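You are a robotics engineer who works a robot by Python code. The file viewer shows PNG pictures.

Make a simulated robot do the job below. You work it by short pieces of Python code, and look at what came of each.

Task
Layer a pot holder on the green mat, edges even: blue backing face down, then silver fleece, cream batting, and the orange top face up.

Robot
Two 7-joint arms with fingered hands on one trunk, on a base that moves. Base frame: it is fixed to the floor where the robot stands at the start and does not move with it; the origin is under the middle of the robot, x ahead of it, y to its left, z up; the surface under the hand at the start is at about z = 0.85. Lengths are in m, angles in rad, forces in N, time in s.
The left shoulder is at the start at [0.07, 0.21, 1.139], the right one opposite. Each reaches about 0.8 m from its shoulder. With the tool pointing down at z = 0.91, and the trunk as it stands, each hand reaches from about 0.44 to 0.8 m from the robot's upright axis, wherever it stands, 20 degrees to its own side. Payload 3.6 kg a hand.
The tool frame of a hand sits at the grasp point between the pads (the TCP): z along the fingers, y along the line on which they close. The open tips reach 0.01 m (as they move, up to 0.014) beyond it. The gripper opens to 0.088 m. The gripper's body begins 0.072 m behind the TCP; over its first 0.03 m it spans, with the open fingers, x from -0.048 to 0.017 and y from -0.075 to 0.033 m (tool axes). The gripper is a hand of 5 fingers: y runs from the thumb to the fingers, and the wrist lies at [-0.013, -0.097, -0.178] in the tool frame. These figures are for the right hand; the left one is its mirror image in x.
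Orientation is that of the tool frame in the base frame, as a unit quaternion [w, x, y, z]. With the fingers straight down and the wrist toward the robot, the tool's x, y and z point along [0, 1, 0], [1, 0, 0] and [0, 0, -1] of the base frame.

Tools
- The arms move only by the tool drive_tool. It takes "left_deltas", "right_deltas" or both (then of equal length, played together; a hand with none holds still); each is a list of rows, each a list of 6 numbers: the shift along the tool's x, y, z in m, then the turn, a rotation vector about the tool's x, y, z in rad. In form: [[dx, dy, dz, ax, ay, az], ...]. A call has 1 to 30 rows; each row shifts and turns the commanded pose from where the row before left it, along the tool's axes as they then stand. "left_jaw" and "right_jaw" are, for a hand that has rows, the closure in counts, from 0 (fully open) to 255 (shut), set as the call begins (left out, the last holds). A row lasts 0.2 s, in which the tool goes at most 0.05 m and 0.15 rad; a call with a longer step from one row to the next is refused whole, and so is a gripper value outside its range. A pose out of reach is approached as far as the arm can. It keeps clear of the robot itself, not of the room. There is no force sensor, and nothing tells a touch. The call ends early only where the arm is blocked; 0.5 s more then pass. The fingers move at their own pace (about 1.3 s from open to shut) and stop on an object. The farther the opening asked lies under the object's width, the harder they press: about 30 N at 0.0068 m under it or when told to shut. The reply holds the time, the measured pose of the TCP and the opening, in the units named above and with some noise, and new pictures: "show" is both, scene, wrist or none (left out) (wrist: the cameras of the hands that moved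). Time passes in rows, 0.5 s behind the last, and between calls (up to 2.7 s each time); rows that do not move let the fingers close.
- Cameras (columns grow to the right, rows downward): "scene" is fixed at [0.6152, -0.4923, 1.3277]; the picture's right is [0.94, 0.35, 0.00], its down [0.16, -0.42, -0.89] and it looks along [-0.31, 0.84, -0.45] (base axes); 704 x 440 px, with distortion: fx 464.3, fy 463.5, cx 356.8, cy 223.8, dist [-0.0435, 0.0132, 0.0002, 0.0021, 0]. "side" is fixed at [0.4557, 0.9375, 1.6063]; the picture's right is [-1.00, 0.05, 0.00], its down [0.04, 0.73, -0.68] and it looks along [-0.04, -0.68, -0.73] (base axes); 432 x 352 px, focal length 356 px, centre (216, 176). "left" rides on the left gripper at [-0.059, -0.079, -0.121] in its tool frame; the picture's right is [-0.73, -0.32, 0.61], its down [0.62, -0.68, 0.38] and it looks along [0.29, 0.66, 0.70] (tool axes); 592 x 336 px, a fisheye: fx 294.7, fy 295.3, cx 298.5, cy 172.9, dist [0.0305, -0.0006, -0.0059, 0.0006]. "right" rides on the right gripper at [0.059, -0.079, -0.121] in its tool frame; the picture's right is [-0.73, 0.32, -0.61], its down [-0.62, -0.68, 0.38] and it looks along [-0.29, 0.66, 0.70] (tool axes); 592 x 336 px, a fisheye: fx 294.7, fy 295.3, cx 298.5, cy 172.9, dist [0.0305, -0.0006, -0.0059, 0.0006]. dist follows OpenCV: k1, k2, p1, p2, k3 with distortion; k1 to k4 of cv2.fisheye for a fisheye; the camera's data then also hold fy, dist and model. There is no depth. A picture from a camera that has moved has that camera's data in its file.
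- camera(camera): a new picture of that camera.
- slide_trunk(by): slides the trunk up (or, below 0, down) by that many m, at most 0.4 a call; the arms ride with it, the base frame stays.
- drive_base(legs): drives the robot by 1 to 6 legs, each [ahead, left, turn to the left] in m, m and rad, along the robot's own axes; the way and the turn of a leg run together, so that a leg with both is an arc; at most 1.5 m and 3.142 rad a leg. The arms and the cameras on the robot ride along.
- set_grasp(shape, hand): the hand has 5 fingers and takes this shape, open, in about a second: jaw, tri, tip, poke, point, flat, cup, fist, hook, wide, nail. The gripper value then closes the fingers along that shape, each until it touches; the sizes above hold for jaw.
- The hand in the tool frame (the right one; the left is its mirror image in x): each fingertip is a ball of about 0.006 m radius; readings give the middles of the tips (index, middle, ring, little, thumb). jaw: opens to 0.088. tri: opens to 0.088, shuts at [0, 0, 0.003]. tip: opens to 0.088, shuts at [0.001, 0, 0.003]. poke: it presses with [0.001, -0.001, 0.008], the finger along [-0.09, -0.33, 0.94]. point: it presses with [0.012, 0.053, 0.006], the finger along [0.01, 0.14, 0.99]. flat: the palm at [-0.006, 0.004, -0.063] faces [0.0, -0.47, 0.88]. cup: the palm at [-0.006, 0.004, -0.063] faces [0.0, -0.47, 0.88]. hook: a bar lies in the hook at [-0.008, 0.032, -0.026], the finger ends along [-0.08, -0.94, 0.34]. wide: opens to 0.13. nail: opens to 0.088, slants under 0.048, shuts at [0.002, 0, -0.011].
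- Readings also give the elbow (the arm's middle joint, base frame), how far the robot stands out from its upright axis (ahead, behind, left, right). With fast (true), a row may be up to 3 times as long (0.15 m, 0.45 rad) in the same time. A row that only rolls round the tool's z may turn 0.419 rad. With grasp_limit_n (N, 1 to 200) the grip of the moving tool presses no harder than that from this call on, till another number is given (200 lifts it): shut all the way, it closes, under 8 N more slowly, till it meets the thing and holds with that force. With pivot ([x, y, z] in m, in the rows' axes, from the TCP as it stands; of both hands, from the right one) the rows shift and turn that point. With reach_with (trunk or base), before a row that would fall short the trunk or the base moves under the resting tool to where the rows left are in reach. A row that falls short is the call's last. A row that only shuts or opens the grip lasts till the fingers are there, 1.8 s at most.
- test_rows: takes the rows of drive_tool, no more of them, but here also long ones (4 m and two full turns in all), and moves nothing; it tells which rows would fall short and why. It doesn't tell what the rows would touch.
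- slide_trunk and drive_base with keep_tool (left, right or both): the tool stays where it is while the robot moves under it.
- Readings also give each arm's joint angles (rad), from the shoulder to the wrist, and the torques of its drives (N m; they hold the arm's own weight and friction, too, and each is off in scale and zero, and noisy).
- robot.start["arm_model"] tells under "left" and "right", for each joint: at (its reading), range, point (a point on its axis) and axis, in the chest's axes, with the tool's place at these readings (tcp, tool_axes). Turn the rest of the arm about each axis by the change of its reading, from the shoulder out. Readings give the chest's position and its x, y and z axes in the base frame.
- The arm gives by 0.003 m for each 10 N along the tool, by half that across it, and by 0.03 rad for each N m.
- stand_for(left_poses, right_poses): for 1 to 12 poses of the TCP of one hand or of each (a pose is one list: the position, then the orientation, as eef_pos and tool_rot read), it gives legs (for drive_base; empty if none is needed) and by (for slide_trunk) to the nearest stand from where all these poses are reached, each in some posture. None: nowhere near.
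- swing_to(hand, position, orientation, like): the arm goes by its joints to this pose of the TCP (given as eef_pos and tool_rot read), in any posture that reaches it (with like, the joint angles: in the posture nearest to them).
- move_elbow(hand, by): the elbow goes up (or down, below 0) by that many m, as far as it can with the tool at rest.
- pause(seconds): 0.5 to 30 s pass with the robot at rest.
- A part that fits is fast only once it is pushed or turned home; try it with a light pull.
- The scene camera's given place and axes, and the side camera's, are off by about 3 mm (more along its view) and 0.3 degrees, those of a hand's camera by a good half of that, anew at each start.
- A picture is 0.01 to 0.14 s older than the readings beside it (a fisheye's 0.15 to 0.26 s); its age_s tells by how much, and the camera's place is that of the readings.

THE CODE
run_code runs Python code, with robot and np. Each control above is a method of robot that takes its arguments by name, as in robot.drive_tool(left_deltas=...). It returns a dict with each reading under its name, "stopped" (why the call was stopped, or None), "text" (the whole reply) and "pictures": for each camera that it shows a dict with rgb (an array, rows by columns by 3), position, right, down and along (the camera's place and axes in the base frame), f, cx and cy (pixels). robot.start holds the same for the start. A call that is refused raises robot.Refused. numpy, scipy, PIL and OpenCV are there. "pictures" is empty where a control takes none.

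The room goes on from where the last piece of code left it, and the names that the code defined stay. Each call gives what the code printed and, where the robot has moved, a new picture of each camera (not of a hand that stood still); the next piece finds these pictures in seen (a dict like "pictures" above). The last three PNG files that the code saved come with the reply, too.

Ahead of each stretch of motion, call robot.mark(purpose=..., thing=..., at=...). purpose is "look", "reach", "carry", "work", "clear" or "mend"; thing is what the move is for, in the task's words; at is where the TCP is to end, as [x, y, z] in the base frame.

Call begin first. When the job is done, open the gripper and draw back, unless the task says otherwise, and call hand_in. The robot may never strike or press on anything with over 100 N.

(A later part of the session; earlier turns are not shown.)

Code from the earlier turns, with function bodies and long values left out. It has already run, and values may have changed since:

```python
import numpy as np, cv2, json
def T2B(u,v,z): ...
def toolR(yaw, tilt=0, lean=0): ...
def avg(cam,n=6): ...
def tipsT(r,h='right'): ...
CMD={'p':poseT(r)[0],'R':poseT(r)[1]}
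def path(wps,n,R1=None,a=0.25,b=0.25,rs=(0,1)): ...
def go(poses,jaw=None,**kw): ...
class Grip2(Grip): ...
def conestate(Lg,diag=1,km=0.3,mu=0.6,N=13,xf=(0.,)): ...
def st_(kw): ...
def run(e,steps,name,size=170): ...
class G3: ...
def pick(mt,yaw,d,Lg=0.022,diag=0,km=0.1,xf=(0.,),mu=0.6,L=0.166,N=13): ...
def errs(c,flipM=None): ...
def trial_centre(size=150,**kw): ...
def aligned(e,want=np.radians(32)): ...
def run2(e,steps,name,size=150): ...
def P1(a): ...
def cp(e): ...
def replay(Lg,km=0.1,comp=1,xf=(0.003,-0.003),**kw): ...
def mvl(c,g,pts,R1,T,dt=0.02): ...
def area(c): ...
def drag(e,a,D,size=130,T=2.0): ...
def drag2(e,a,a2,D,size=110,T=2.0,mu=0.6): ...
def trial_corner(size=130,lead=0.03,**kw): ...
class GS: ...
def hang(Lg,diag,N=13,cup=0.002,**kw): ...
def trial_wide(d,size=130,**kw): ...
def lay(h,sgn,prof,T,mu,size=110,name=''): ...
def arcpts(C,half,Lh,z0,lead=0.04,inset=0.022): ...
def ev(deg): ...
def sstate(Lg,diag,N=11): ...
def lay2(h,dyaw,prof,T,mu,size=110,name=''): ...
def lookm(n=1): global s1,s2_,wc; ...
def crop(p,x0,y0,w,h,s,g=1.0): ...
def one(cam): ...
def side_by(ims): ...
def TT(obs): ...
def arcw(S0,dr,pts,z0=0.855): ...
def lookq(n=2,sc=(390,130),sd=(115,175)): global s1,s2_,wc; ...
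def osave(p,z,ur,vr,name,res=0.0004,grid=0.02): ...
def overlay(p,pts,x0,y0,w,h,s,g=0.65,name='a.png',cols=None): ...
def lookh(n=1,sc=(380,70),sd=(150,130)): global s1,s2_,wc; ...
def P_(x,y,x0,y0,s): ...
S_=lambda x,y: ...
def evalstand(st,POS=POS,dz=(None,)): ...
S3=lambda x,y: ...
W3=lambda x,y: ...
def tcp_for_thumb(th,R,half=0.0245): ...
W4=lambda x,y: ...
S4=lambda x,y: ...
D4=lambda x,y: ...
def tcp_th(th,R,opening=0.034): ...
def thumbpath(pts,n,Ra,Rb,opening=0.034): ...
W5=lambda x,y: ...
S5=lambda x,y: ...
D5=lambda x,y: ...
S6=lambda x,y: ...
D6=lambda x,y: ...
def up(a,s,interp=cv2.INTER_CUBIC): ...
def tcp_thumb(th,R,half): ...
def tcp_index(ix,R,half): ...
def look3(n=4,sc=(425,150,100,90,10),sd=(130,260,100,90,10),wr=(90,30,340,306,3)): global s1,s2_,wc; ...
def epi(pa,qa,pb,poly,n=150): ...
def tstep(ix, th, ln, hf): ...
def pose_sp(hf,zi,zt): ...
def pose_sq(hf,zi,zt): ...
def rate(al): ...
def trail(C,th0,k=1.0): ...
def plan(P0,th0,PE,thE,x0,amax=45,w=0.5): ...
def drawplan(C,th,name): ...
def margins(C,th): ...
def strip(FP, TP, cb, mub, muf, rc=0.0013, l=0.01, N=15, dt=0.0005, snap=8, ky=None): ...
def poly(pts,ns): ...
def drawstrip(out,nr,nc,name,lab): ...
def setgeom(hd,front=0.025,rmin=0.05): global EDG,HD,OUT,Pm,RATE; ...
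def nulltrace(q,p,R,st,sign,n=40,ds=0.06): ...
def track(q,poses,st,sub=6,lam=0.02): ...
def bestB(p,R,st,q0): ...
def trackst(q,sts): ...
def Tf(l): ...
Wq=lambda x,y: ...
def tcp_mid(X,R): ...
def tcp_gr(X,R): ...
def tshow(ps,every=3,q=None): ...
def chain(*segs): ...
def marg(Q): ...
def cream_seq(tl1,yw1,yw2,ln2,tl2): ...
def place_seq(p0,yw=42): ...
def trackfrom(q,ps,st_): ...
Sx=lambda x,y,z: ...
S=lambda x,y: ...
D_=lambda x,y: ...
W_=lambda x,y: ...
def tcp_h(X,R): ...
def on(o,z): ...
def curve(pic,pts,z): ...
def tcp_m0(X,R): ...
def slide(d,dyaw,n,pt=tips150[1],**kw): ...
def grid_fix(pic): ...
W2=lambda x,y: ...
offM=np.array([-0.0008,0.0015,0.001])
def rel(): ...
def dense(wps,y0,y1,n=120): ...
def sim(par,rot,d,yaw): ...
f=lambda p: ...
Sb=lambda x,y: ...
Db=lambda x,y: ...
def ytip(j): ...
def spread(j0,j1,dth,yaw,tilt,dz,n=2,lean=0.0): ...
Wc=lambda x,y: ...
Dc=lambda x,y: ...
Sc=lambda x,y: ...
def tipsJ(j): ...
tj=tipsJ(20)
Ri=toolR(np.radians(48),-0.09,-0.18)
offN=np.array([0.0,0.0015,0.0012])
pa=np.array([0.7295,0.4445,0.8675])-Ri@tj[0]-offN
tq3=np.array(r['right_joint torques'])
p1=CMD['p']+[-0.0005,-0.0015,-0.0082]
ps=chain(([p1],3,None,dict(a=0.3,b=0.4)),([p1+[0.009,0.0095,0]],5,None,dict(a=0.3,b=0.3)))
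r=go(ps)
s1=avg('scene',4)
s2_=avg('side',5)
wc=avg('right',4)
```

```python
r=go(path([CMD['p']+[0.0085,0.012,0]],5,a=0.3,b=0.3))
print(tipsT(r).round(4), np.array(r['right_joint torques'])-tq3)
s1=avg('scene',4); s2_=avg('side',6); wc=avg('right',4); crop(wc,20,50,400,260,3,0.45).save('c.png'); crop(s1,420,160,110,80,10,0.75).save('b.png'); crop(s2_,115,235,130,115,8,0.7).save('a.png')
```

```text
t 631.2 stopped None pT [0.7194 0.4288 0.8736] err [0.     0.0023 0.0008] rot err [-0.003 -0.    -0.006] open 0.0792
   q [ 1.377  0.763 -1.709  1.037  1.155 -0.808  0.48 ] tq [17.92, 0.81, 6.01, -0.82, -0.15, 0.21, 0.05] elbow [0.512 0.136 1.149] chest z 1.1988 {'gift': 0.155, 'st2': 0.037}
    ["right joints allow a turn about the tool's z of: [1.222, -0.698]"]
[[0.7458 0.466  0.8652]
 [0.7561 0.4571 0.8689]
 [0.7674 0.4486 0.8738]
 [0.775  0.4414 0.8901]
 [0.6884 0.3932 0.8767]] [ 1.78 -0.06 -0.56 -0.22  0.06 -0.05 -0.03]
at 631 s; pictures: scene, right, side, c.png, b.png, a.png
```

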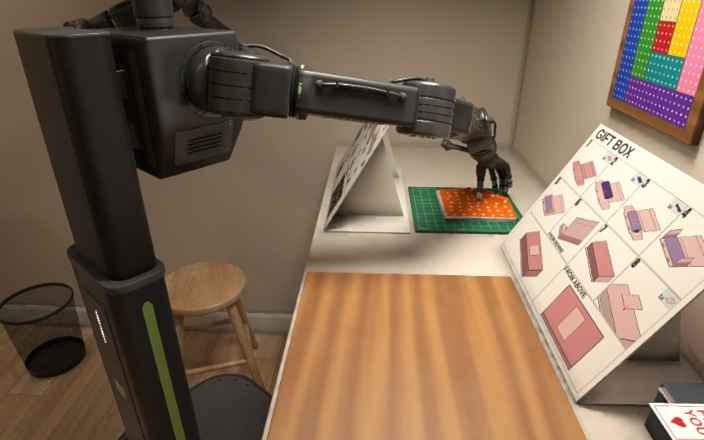

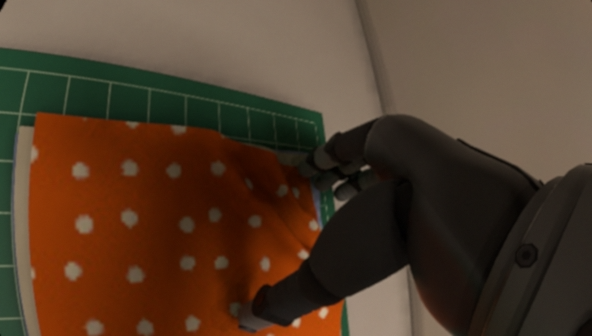

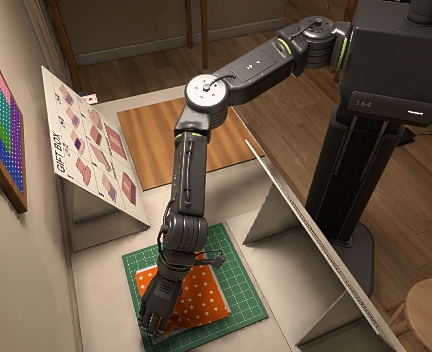

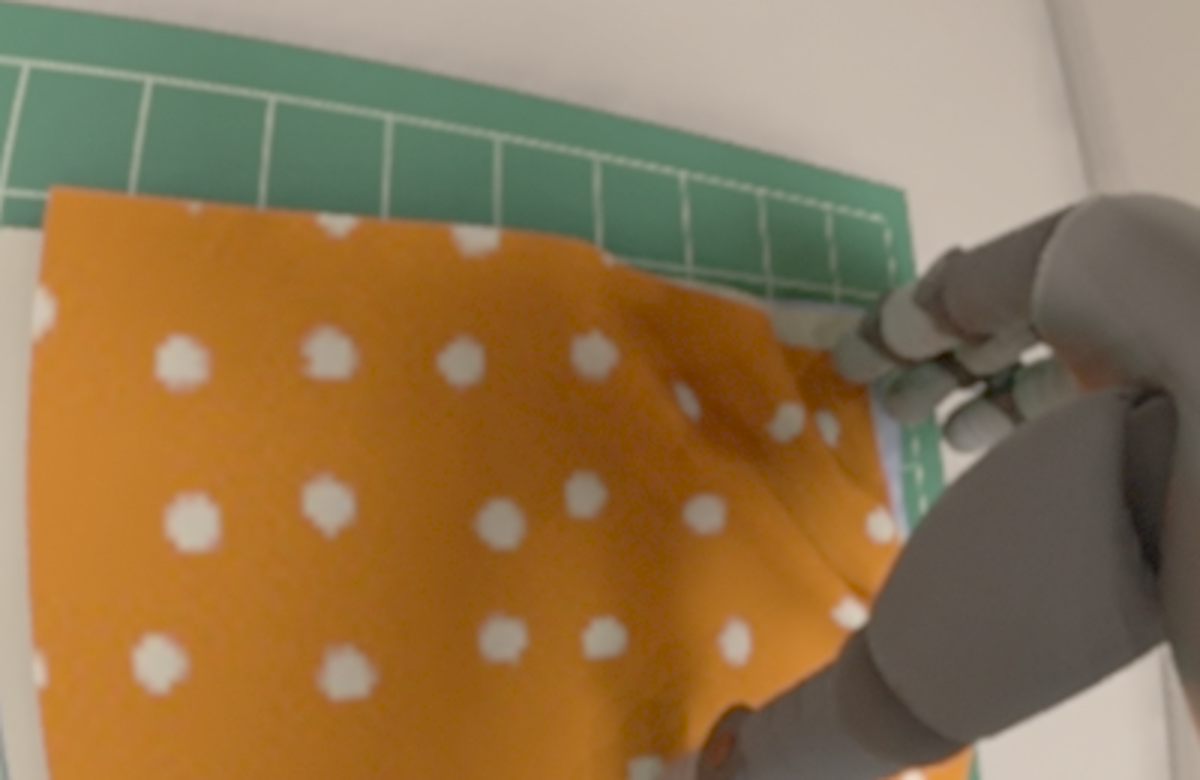

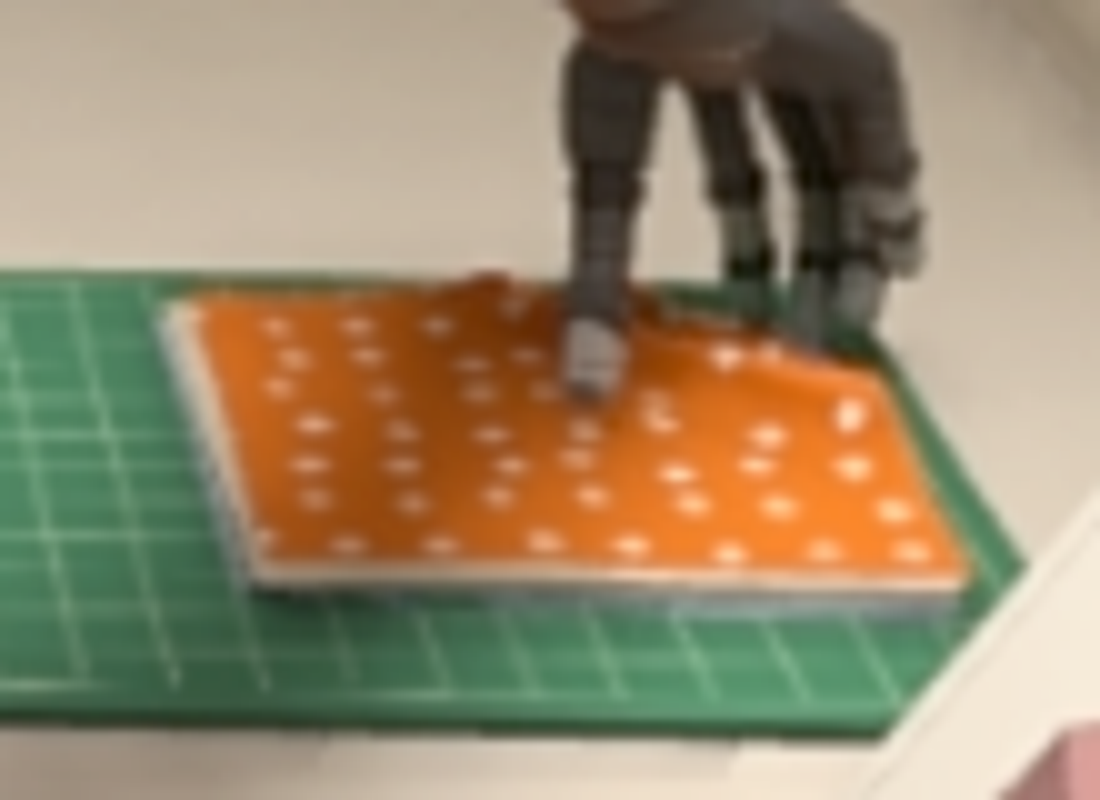

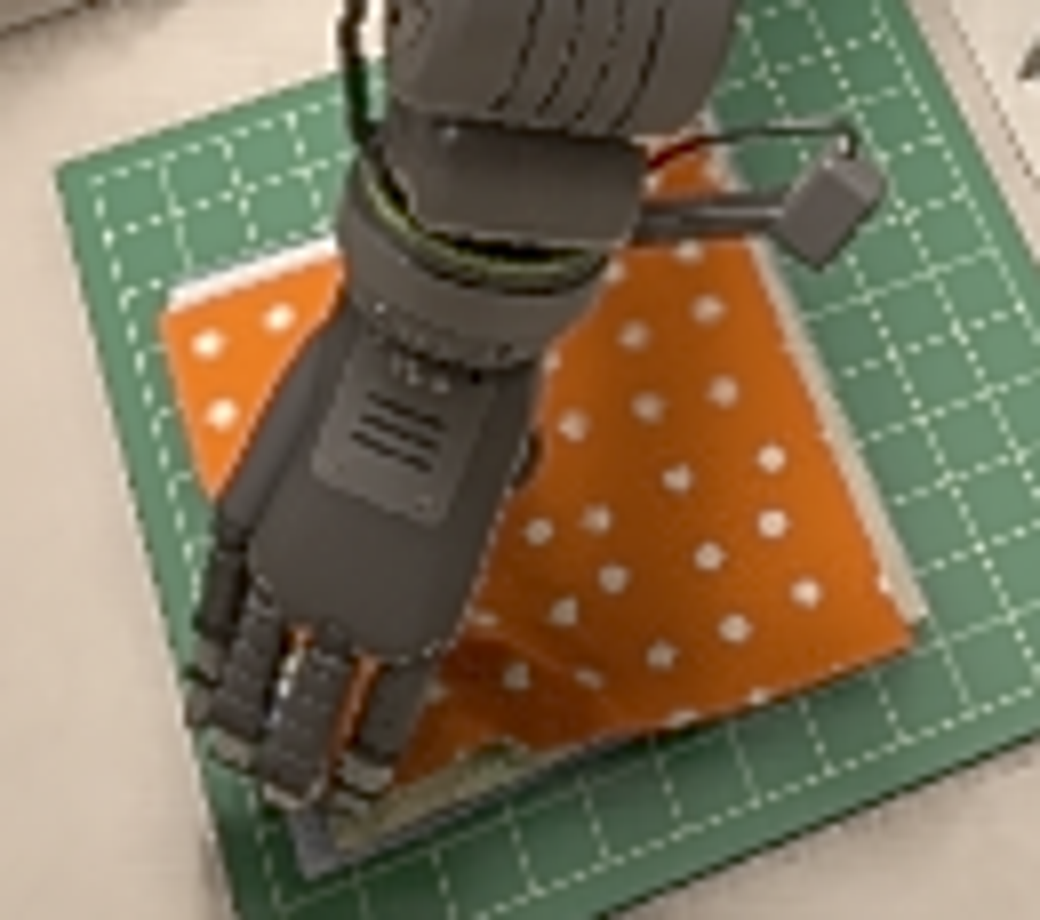

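```python
p0=CMD['p'].copy()
r=go(path([p0+[0,0,0.010],p0+[-0.006,-0.008,0.017],p0+[-0.0125,-0.0175,0.018]],7,a=0.3,b=0.35))
print(tipsT(r).round(4)); tq3=np.array(r['right_joint torques'])
s1=avg('scene',8); s2_=avg('side',10); wc=avg('right',6)
crop(wc,205,130,140,130,8,0.42).save('c.png'); crop(s2_,140,300,55,45,20,0.55).save('a.png'); crop(s1,462,178,55,32,22,0.6).save('b.png')
```

```text
t 633.0 stopped None pT [0.7056 0.4117 0.8911] err [-0.0013  0.0027  0.0003] rot err [-0.005  0.    -0.006] open 0.0792
   q [ 1.408  0.862 -1.705  1.211  1.1   -0.864  0.555] tq [17.45, 1.4, 6.61, -0.39, -0.2, 0.16, 0.12] elbow [0.516 0.104 1.161] chest z 1.1988 {'gift': 0.158, 'st2': 0.055}
    ["right joints allow a turn about the tool's z of: [1.396, -0.873]"]
[[0.732  0.4489 0.8828]
 [0.7423 0.4401 0.8865]
 [0.7536 0.4315 0.8914]
 [0.7612 0.4243 0.9077]
 [0.6746 0.3761 0.8941]]
at 633 s; pictures: scene, right, side, c.png, a.png, b.png
```

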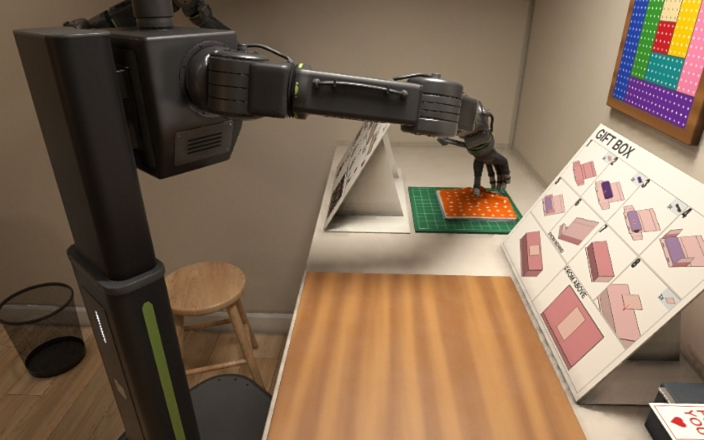

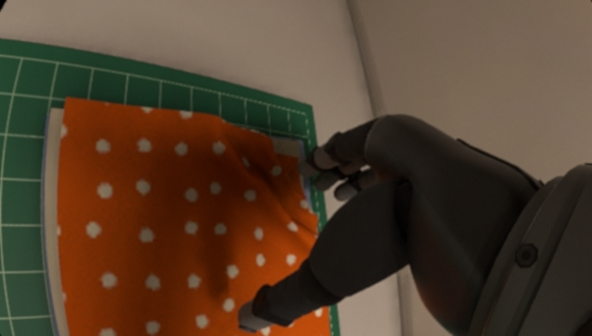

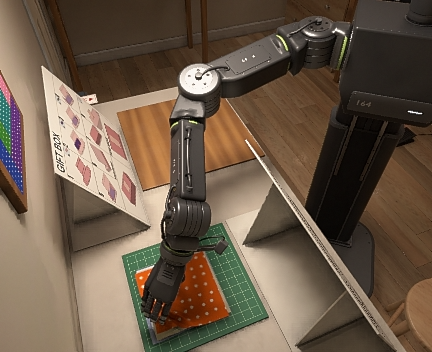

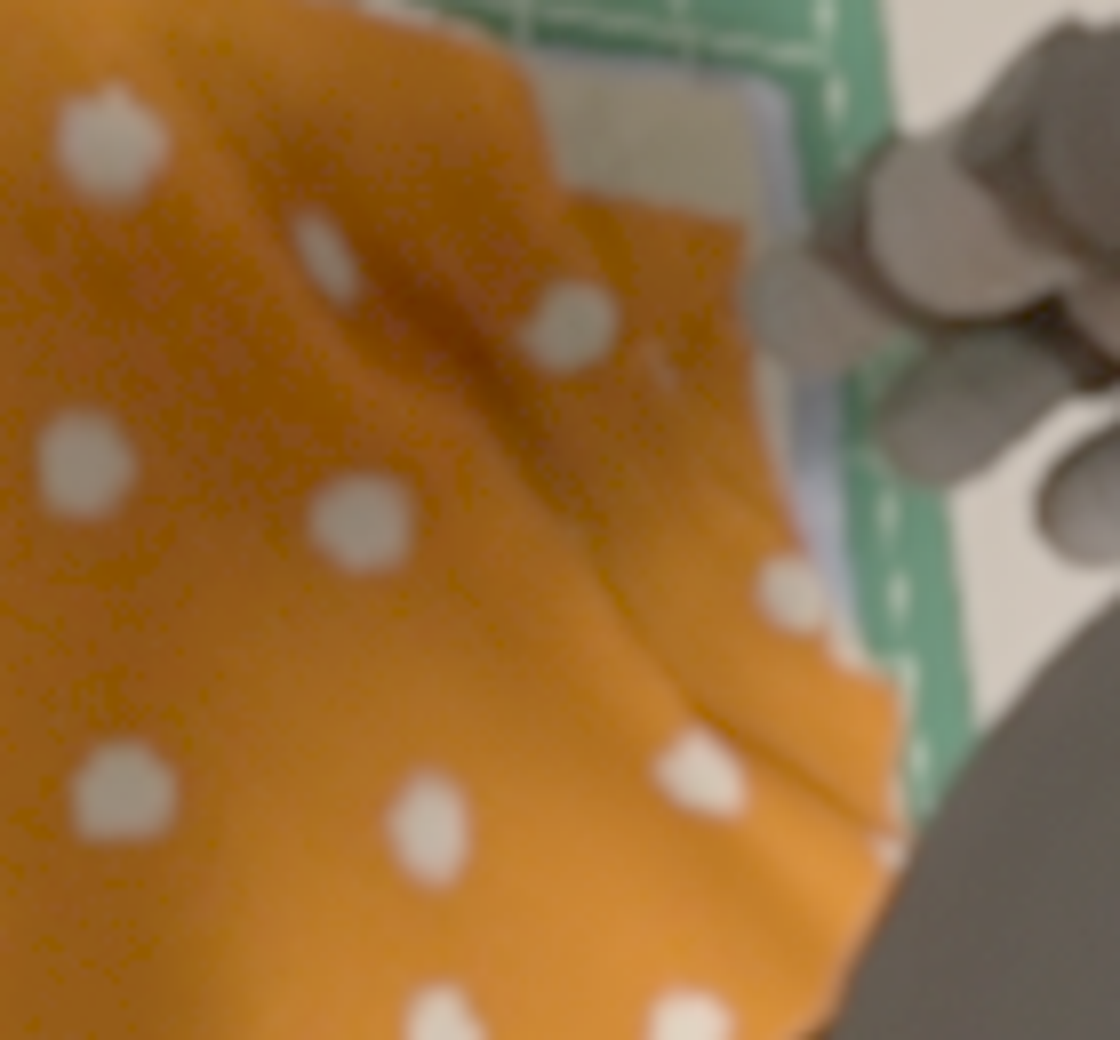

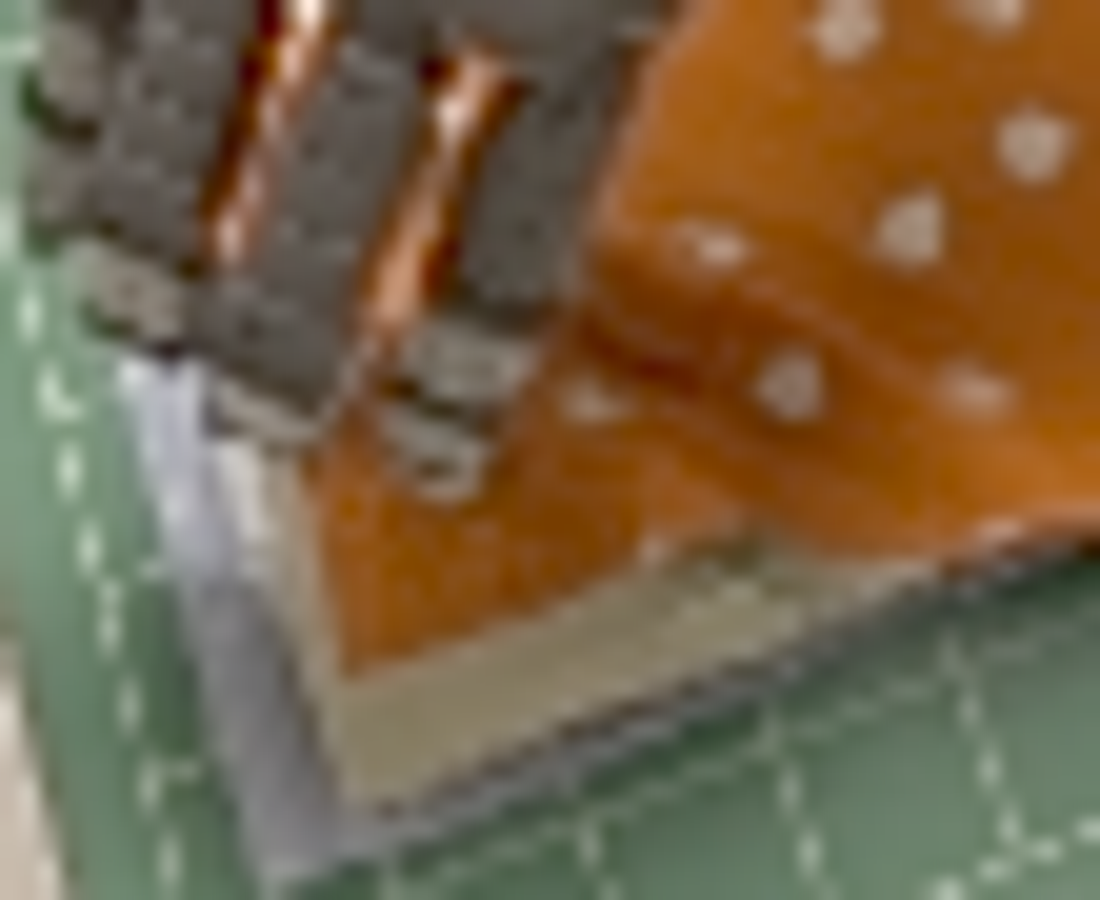

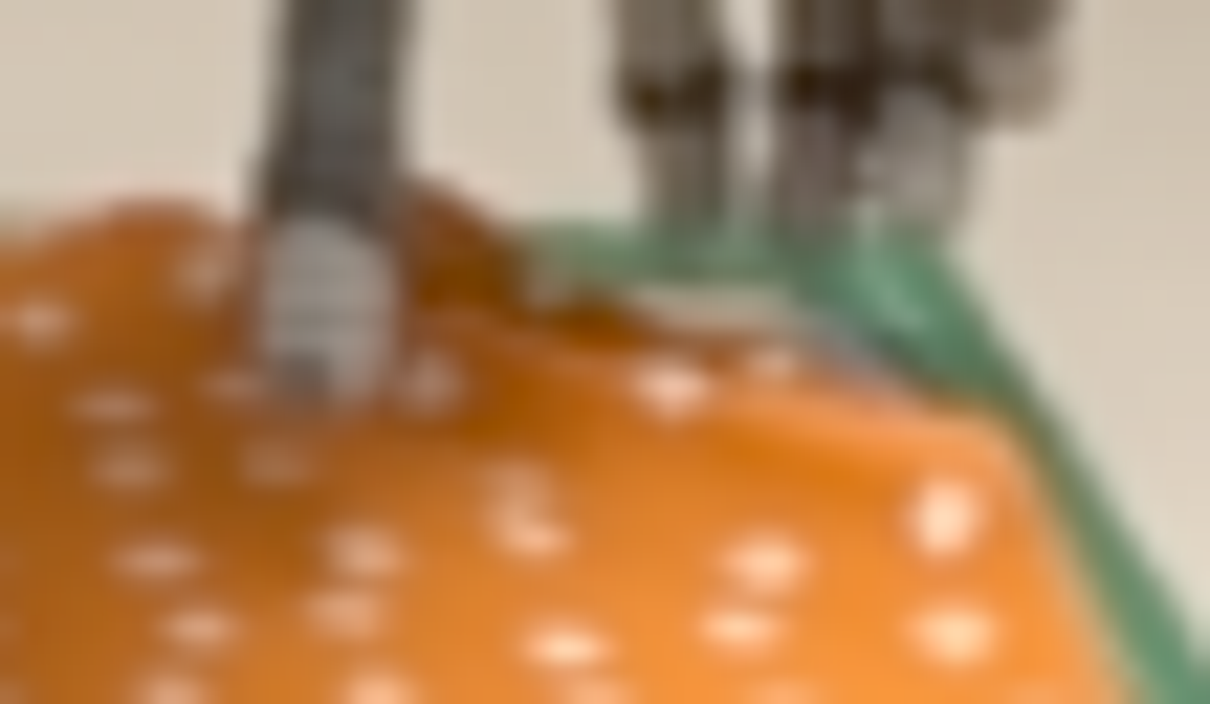

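```python
Wc=lambda x,y:(wc,P_(x,y,205,130,8)); Dc=lambda x,y:(s2_,P_(x,y,140,300,20)); Sc=lambda x,y:(s1,P_(x,y,462,178,22))
print('tip',Tf([Wc(748,225),Dc(345,682)]), on(Dc(345,682),0.862))
print('cream tip',Tf([Wc(750,92),Dc(372,815)]), 'blue tip',on(Dc(272,890),0.855))
print('d5',Tf([Wc(570,328),Dc(595,403)]),'d4',Tf([Wc(328,258),Dc(790,385)]),'d1',Tf([Wc(362,523),Dc(715,243)]),'dL',Tf([Wc(113,142),Dc(975,392)]))
print('d2',Tf([Wc(703,772),Sc(672,387)]),'d6',Tf([Wc(792,595),Sc(773,360)]),'d7',Tf([Wc(430,828),Sc(520,490)]))
print('crest left',Tf([Wc(520,62),Sc(425,178)]))
```

```text
tip [0.7494 0.4601 0.8617] [0.7488 0.4612 0.862 ]
cream tip [0.7507 0.4731 0.862 ] blue tip [0.7611 0.4753 0.855 ]
d5 [0.718  0.4468 0.8719] d4 [0.6986 0.4514 0.8685] d1 [0.7014 0.4328 0.8655] dL [0.6813 0.4588 0.8677]
d2 [0.7267 0.4115 0.8742] d6 [0.7415 0.4251 0.8718] d7 [0.7101 0.4095 0.8619]
crest left [0.7099 0.464  0.8793]
at 633 s; pictures: none, as the robot has not moved
```

```python
p1=np.array([CMD['p'][0]+0.0005,CMD['p'][1]-0.0012,0.8715])
ps=chain(([p1],4,None,dict(a=0.3,b=0.45)),([p1+[0.006,0.0095,0]],4,None,dict(a=0.3,b=0.3)))
r=go(ps)
print(tipsT(r).round(4), np.array(r['right_joint torques'])-tq3)
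s1=avg('scene',4); s2_=avg('side',6); wc=avg('right',4); crop(wc,20,50,400,260,3,0.45).save('c.png'); crop(s1,420,160,110,80,10,0.75).save('b.png'); crop(s2_,115,235,130,115,8,0.7).save('a.png')
```

```text
t 635.1 stopped None pT [0.7115 0.4196 0.8745] err [-0.0019  0.0024  0.003 ] rot err [-0.005  0.    -0.006] open 0.0792
   q [ 1.365  0.805 -1.693  1.107  1.112 -0.819  0.52 ] tq [16.05, 0.47, 5.68, -0.53, -0.2, 0.23, 0.12] elbow [0.512 0.123 1.147] chest z 1.1988 {'gift': 0.152, 'st2': 0.045}
    ["right joints allow a turn about the tool's z of: [1.396, -0.873]"]
[[0.7379 0.4569 0.8662]
 [0.7482 0.448  0.8699]
 [0.7595 0.4395 0.8748]
 [0.7671 0.4322 0.8911]
 [0.6804 0.3841 0.8775]] [-1.4  -0.93 -0.93 -0.14  0.    0.07  0.  ]
at 635 s; pictures: scene, right, side, c.png, b.png, a.png
```

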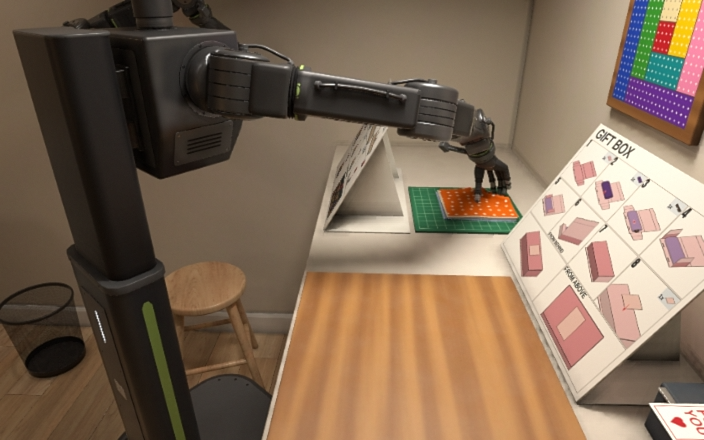

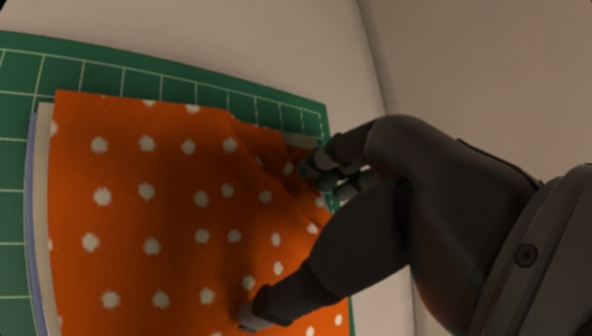

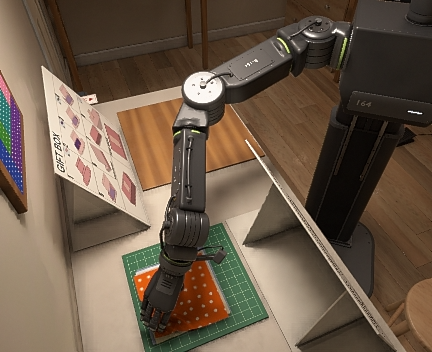

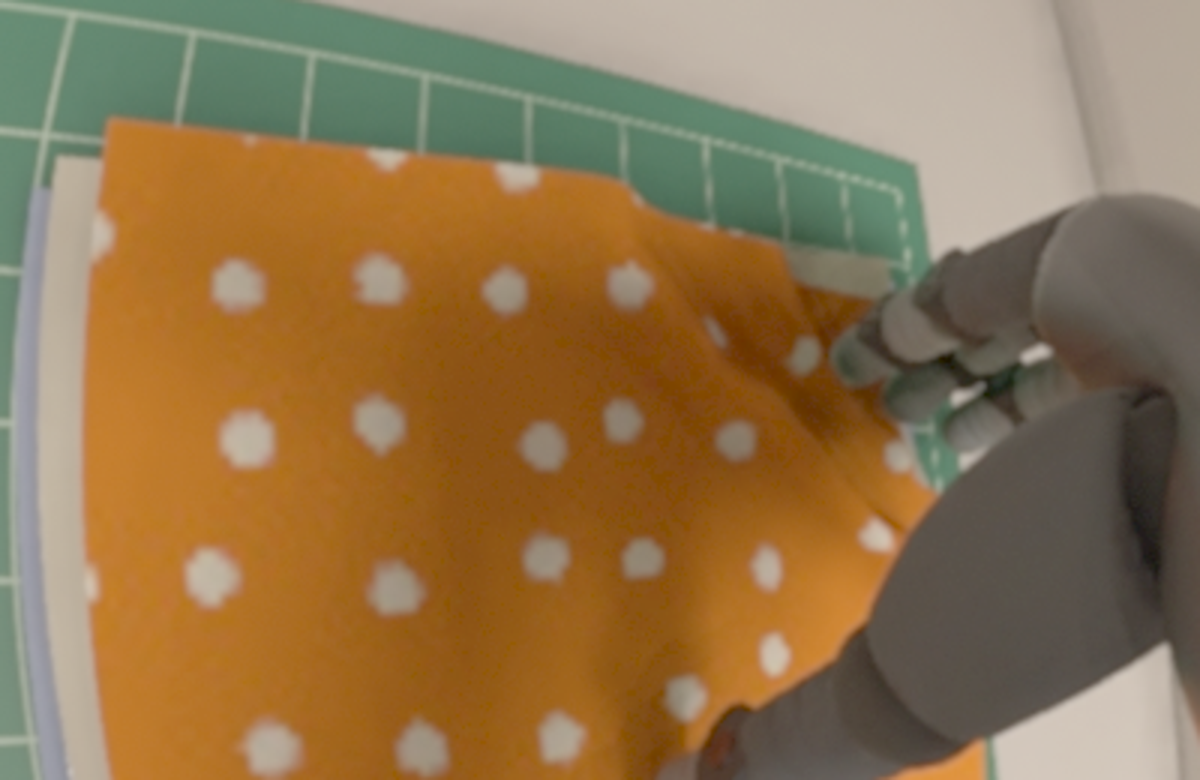

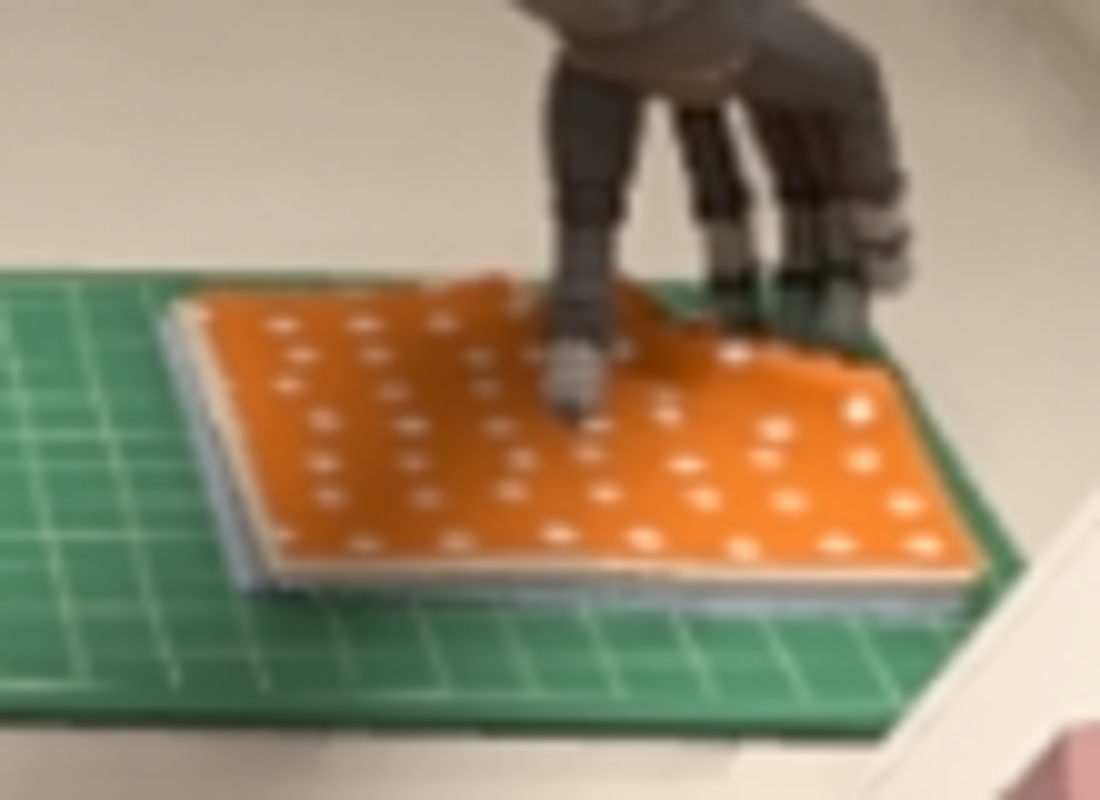

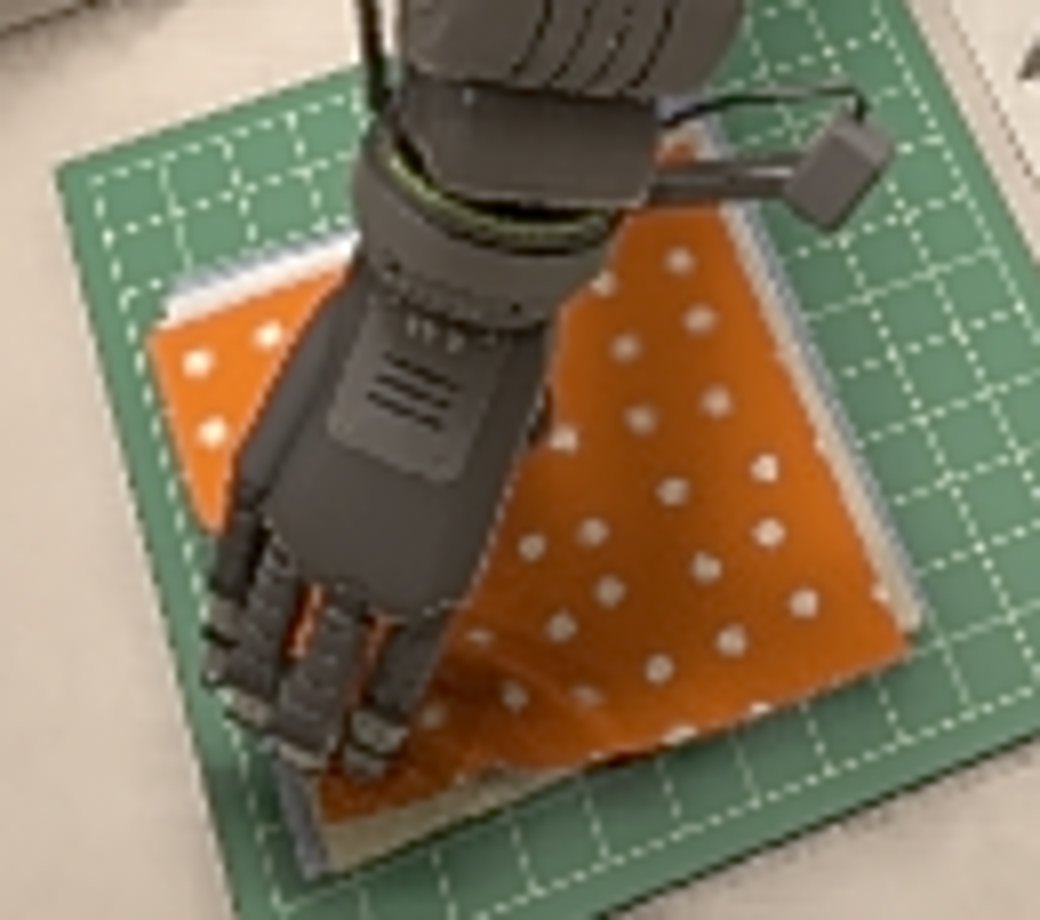

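```python
orig={n_:on((s1,P_(*px,280,200,6)),0.859)[:2] for n_,px in dict(d3=(684,494),d5=(617,497),d6=(703,537),d2=(614,536),d4=(540,497),d1=(540,540),dL=(472,491),d7=(636,577),B=(737,463),A=(197,452),C=(767,817)).items()}
for k,v_ in orig.items(): print(k,(v_-orig['B']).round(4))
cur=dict(B=(0.7494,0.4605),d5=(0.718,0.4468),d4=(0.6986,0.4514),d1=(0.7014,0.4328),dL=(0.6813,0.4588),d2=(0.7267,0.4115),d6=(0.7415,0.4251),d7=(0.7101,0.4095),A=(0.5983,0.4798),C=(0.7614,0.316))
for k,v_ in cur.items(): print(k,'disp',(np.array(v_)-orig[k]).round(4))
s2_=avg('side',12); wc=avg('right',6)
osave(s2_,0.861,(0.56,0.79),(0.27,0.51),'a.png',res=0.00025,grid=0.02)
```

```text
d3 [-0.0169 -0.0175]
d5 [-0.0371 -0.0198]
d6 [-0.0122 -0.04  ]
d2 [-0.0383 -0.0403]
d4 [-0.0602 -0.0205]
d1 [-0.06   -0.0431]
dL [-0.0807 -0.018 ]
d7 [-0.0323 -0.0608]
B [0. 0.]
A [-0.1661  0.0007]
C [-0.0015 -0.1642]
B disp [0.2641 0.4028]
d5 disp [0.2698 0.4089]
d4 disp [0.2735 0.4142]
d1 disp [0.2761 0.4182]
dL disp [0.2767 0.4191]
d2 disp [0.2797 0.3941]
d6 disp [0.2684 0.4074]
d7 disp [0.2571 0.4126]
A disp [0.2791 0.4214]
C disp [0.2776 0.4225]
at 635 s; pictures: a.png
```

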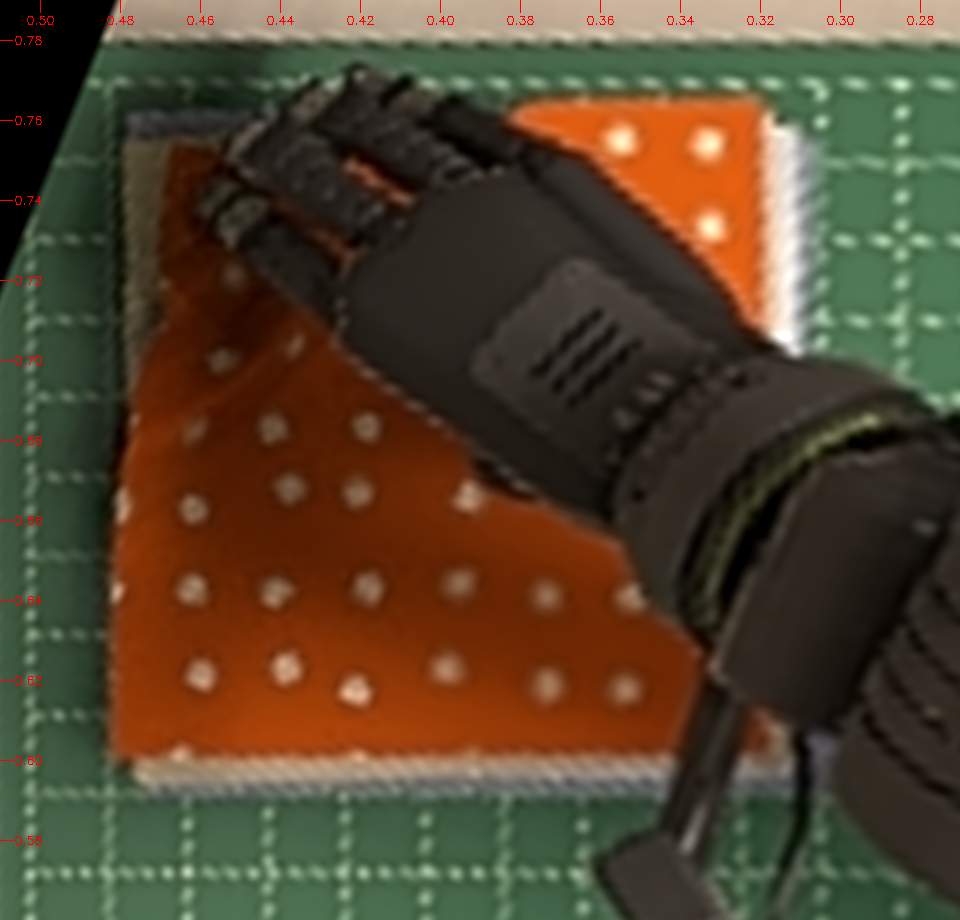

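```python
tj=tipsJ(85); Rs=toolR(np.radians(44),0.0,-0.12)
print(tj.round(4)); print(((Rs@tj.T).T-(Rs@tj[0])).round(4))
offN=np.array([-0.001,0.0022,0.0010])
pa=np.array([0.7405,0.4565,0.866])-Rs@tj[0]-offN
p0=CMD['p'].copy()
robot.mark(purpose='work',thing='orange top, stretch its corner flat between thumb and finger',at=T2B(*pa).round(3).tolist())
r=go(path([p0+[0,0,0.013]],3,a=0.3,b=0.3))
ps=path([pa+[0,0,0.013],pa+[0,0,0.0075]],6,Rs,a=0.3,b=0.4)
tshow(ps,6)
r=go(ps,jaw=85)
print(tipsT(r).round(4)); print(np.array(r['right_fingertips'])); tq3=np.array(r['right_joint torques'])
s1=avg('scene',4); s2_=avg('side',6); wc=avg('right',4); crop(wc,20,76,400,260,3,0.45).save('c.png'); crop(s1,420,160,110,80,10,0.75).save('b.png'); crop(s2_,115,235,130,115,8,0.7).save('a.png')
```

```text
[[ 0.0046  0.0353  0.0043]
 [-0.0092  0.0354  0.004 ]
 [-0.0227  0.0359  0.0015]
 [-0.0361  0.0353 -0.0115]
 [ 0.0002 -0.0357  0.0034]]
[[ 0.      0.      0.    ]
 [ 0.0096 -0.0097  0.0019]
 [ 0.0191 -0.0188  0.006 ]
 [ 0.0268 -0.0277  0.0205]
 [-0.0481 -0.0524  0.0014]]
t 636.3 stopped None pT [0.7129 0.4177 0.8859] err [-0.0006  0.0004  0.0014] rot err [-0.005  0.    -0.006] open 0.079
   q [ 1.386  0.822 -1.684  1.136  1.115 -0.848  0.517] tq [17.96, 1.63, 6.51, -0.32, -0.12, 0.16, 0.06] elbow [0.514 0.112 1.153] chest z 1.1988 {'gift': 0.156, 'st2': 0.049}
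    ["right joints allow a turn about the tool's z of: [1.396, -0.873]"]
[0.719 0.427 0.877] [ 1.35  0.83 -1.67  1.14  1.03 -0.76  0.68] m0.65 g0.150 s0.049
[0.719 0.427 0.877] [ 1.35  0.83 -1.67  1.14  1.03 -0.76  0.68] m0.65 g0.150 s0.049
t 638.0 stopped None pT [0.7185 0.4292 0.8773] err [-0.0004  0.0023  0.    ] rot err [-0.001  0.005 -0.005] open 0.0589
   q [ 1.374  0.819 -1.714  1.126  1.058 -0.749  0.679] tq [16.81, 1.68, 6.09, -0.47, -0.26, 0.2, 0.12] elbow [0.515 0.116 1.148] chest z 1.1979 {'gift': 0.15, 'st2': 0.048}
    ["right joints allow a turn about the tool's z of: [1.396, -0.873]"]
[[0.741  0.4571 0.8726]
 [0.7499 0.4471 0.8751]
 [0.76   0.4378 0.8797]
 [0.7688 0.4303 0.8922]
 [0.6929 0.4039 0.8739]]
[[ 0.0048  0.0356  0.0042]
 [-0.0088  0.035   0.0033]
 [-0.0229  0.0357  0.0003]
 [-0.0358  0.0368 -0.0108]
 [ 0.0002 -0.036   0.0034]]
at 638 s; pictures: scene, right, side, c.png, b.png, a.png
```

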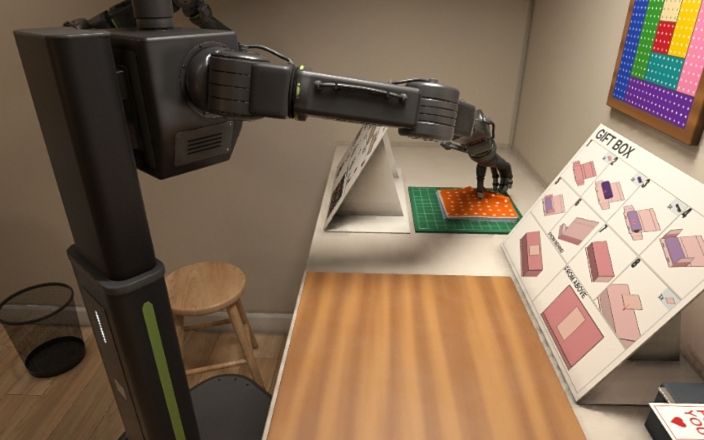

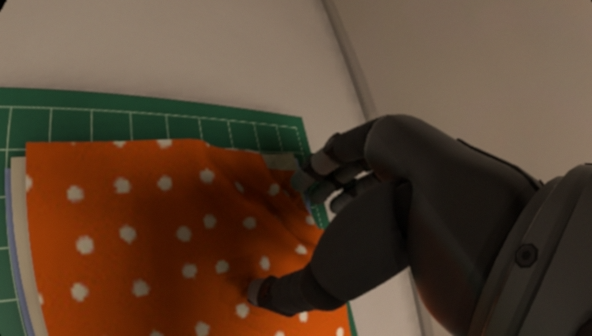

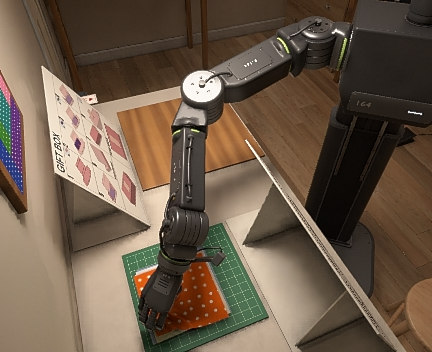

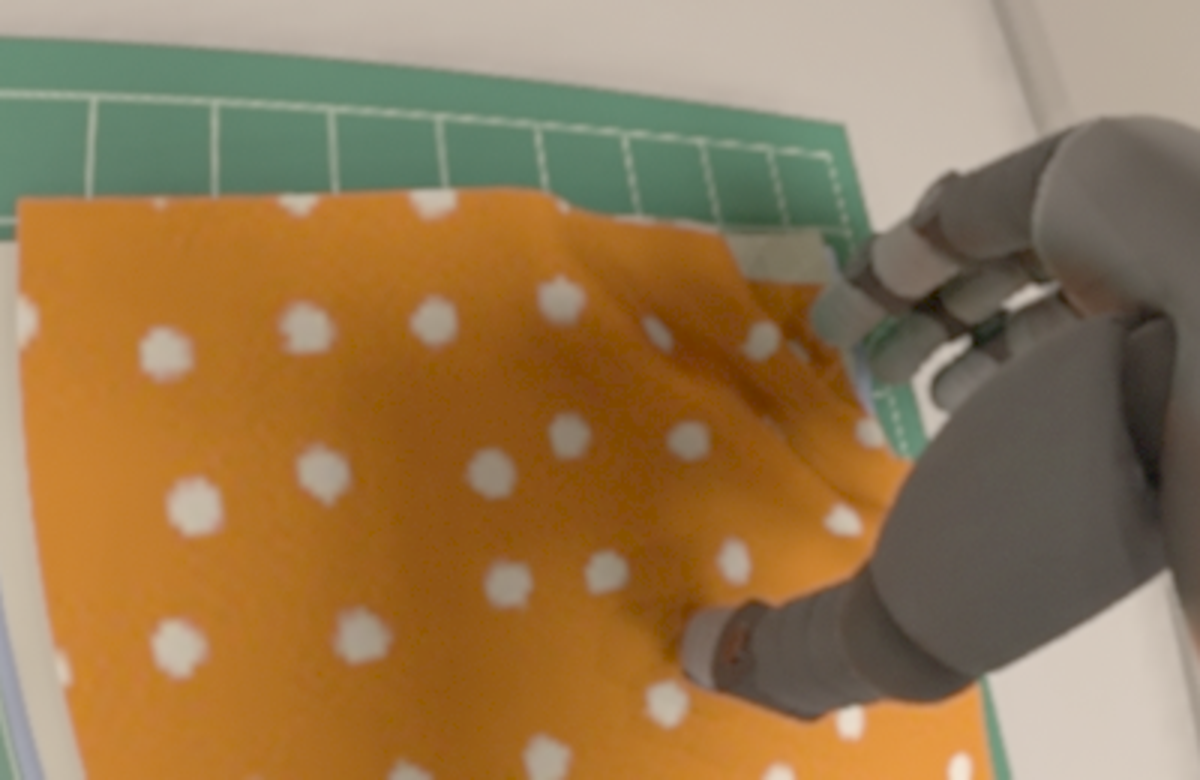

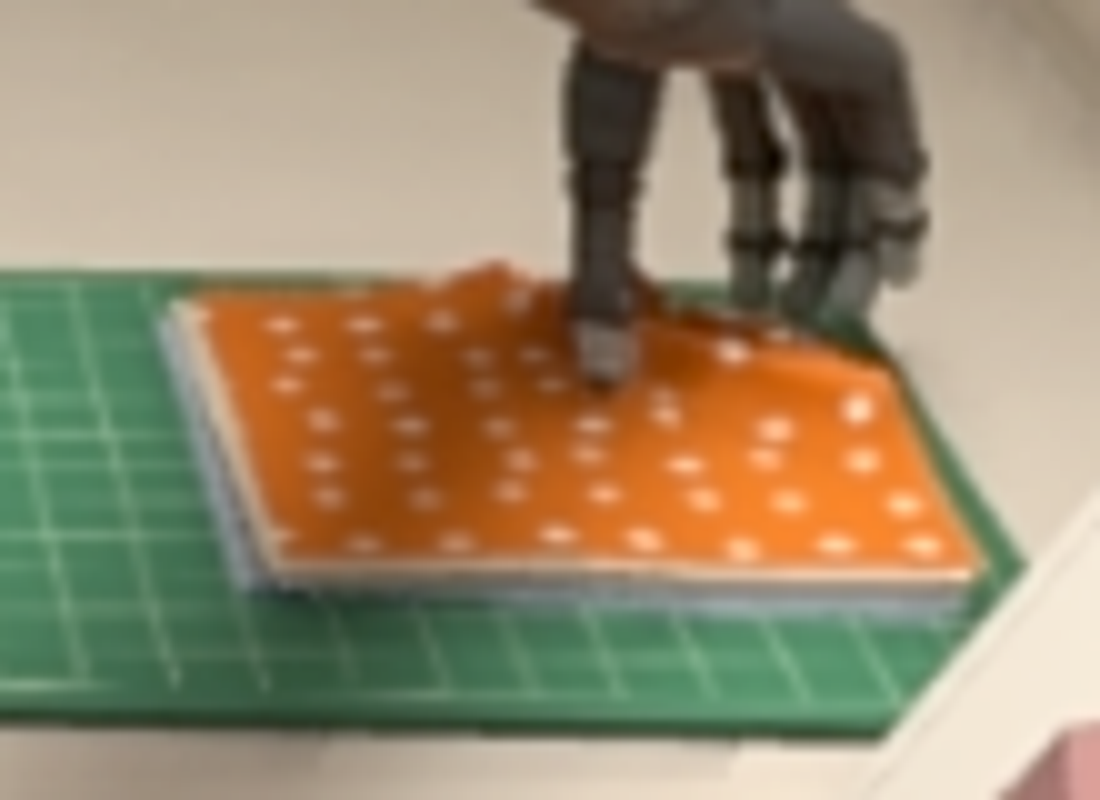

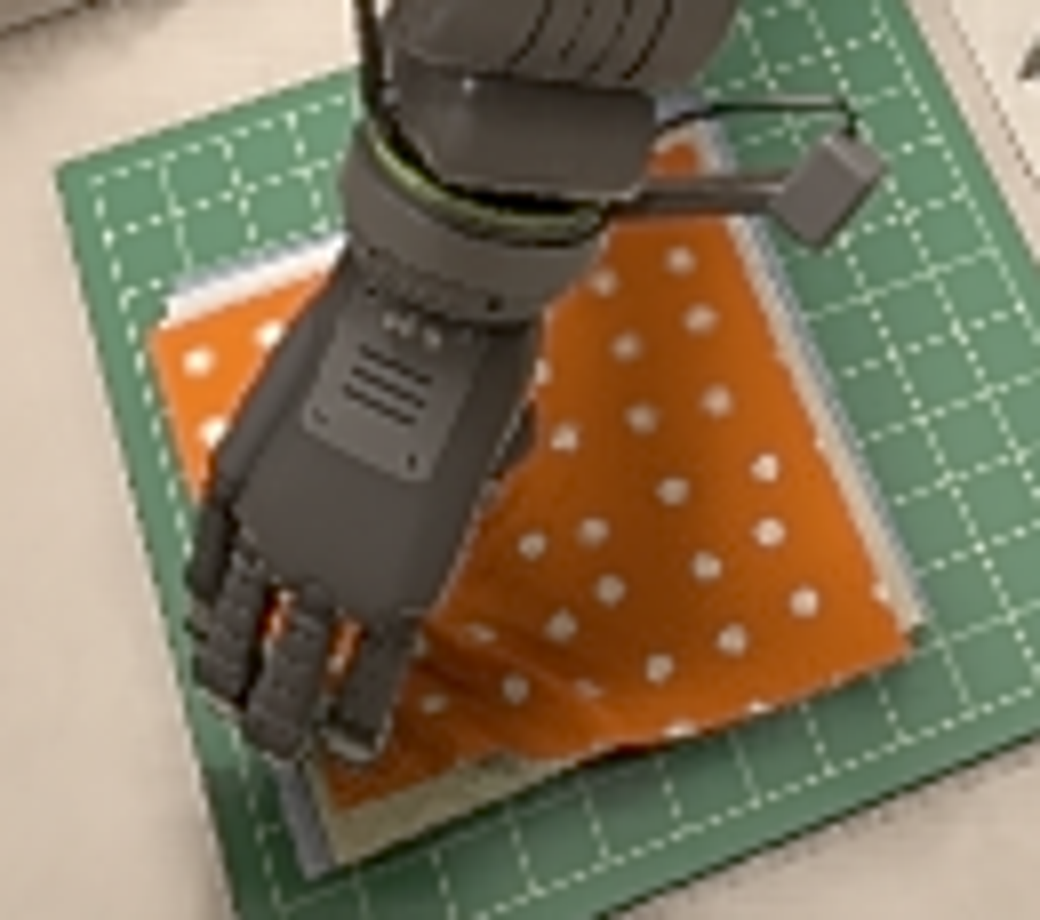

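```python
r=go(path([CMD['p']+[-0.002,-0.003,-0.003],CMD['p']+[-0.0025,-0.0036,-0.0082]],4,a=0.3,b=0.5))
print(tipsT(r).round(4)); print(np.array(r['right_fingertips']), np.array(r['right_joint torques'])-tq3)
```

```text
t 639.8 stopped None pT [0.7166 0.4248 0.8693] err [0.0002 0.0015 0.0002] rot err [-0.003  0.005 -0.005] open 0.059
   q [ 1.358  0.831 -1.716  1.145  1.035 -0.738  0.702] tq [15.65, 2.23, 5.8, -0.78, -0.17, 0.12, 0.02] elbow [0.514 0.11  1.145] chest z 1.1979 {'gift': 0.146, 'st2': 0.05}
    ["right joints allow a turn about the tool's z of: [1.396, -0.873]"]
[[0.7384 0.4533 0.8648]
 [0.748  0.4427 0.8671]
 [0.7581 0.4334 0.8717]
 [0.7669 0.4259 0.8842]
 [0.691  0.3995 0.8658]]
[[ 0.0057  0.0355  0.004 ]
 [-0.0088  0.035   0.0033]
 [-0.0229  0.0357  0.0003]
 [-0.0358  0.0368 -0.0108]
 [ 0.0002 -0.036   0.0034]] [-1.16  0.55 -0.29 -0.31  0.09 -0.08 -0.1 ]
at 640 s; pictures: scene, right, side
```

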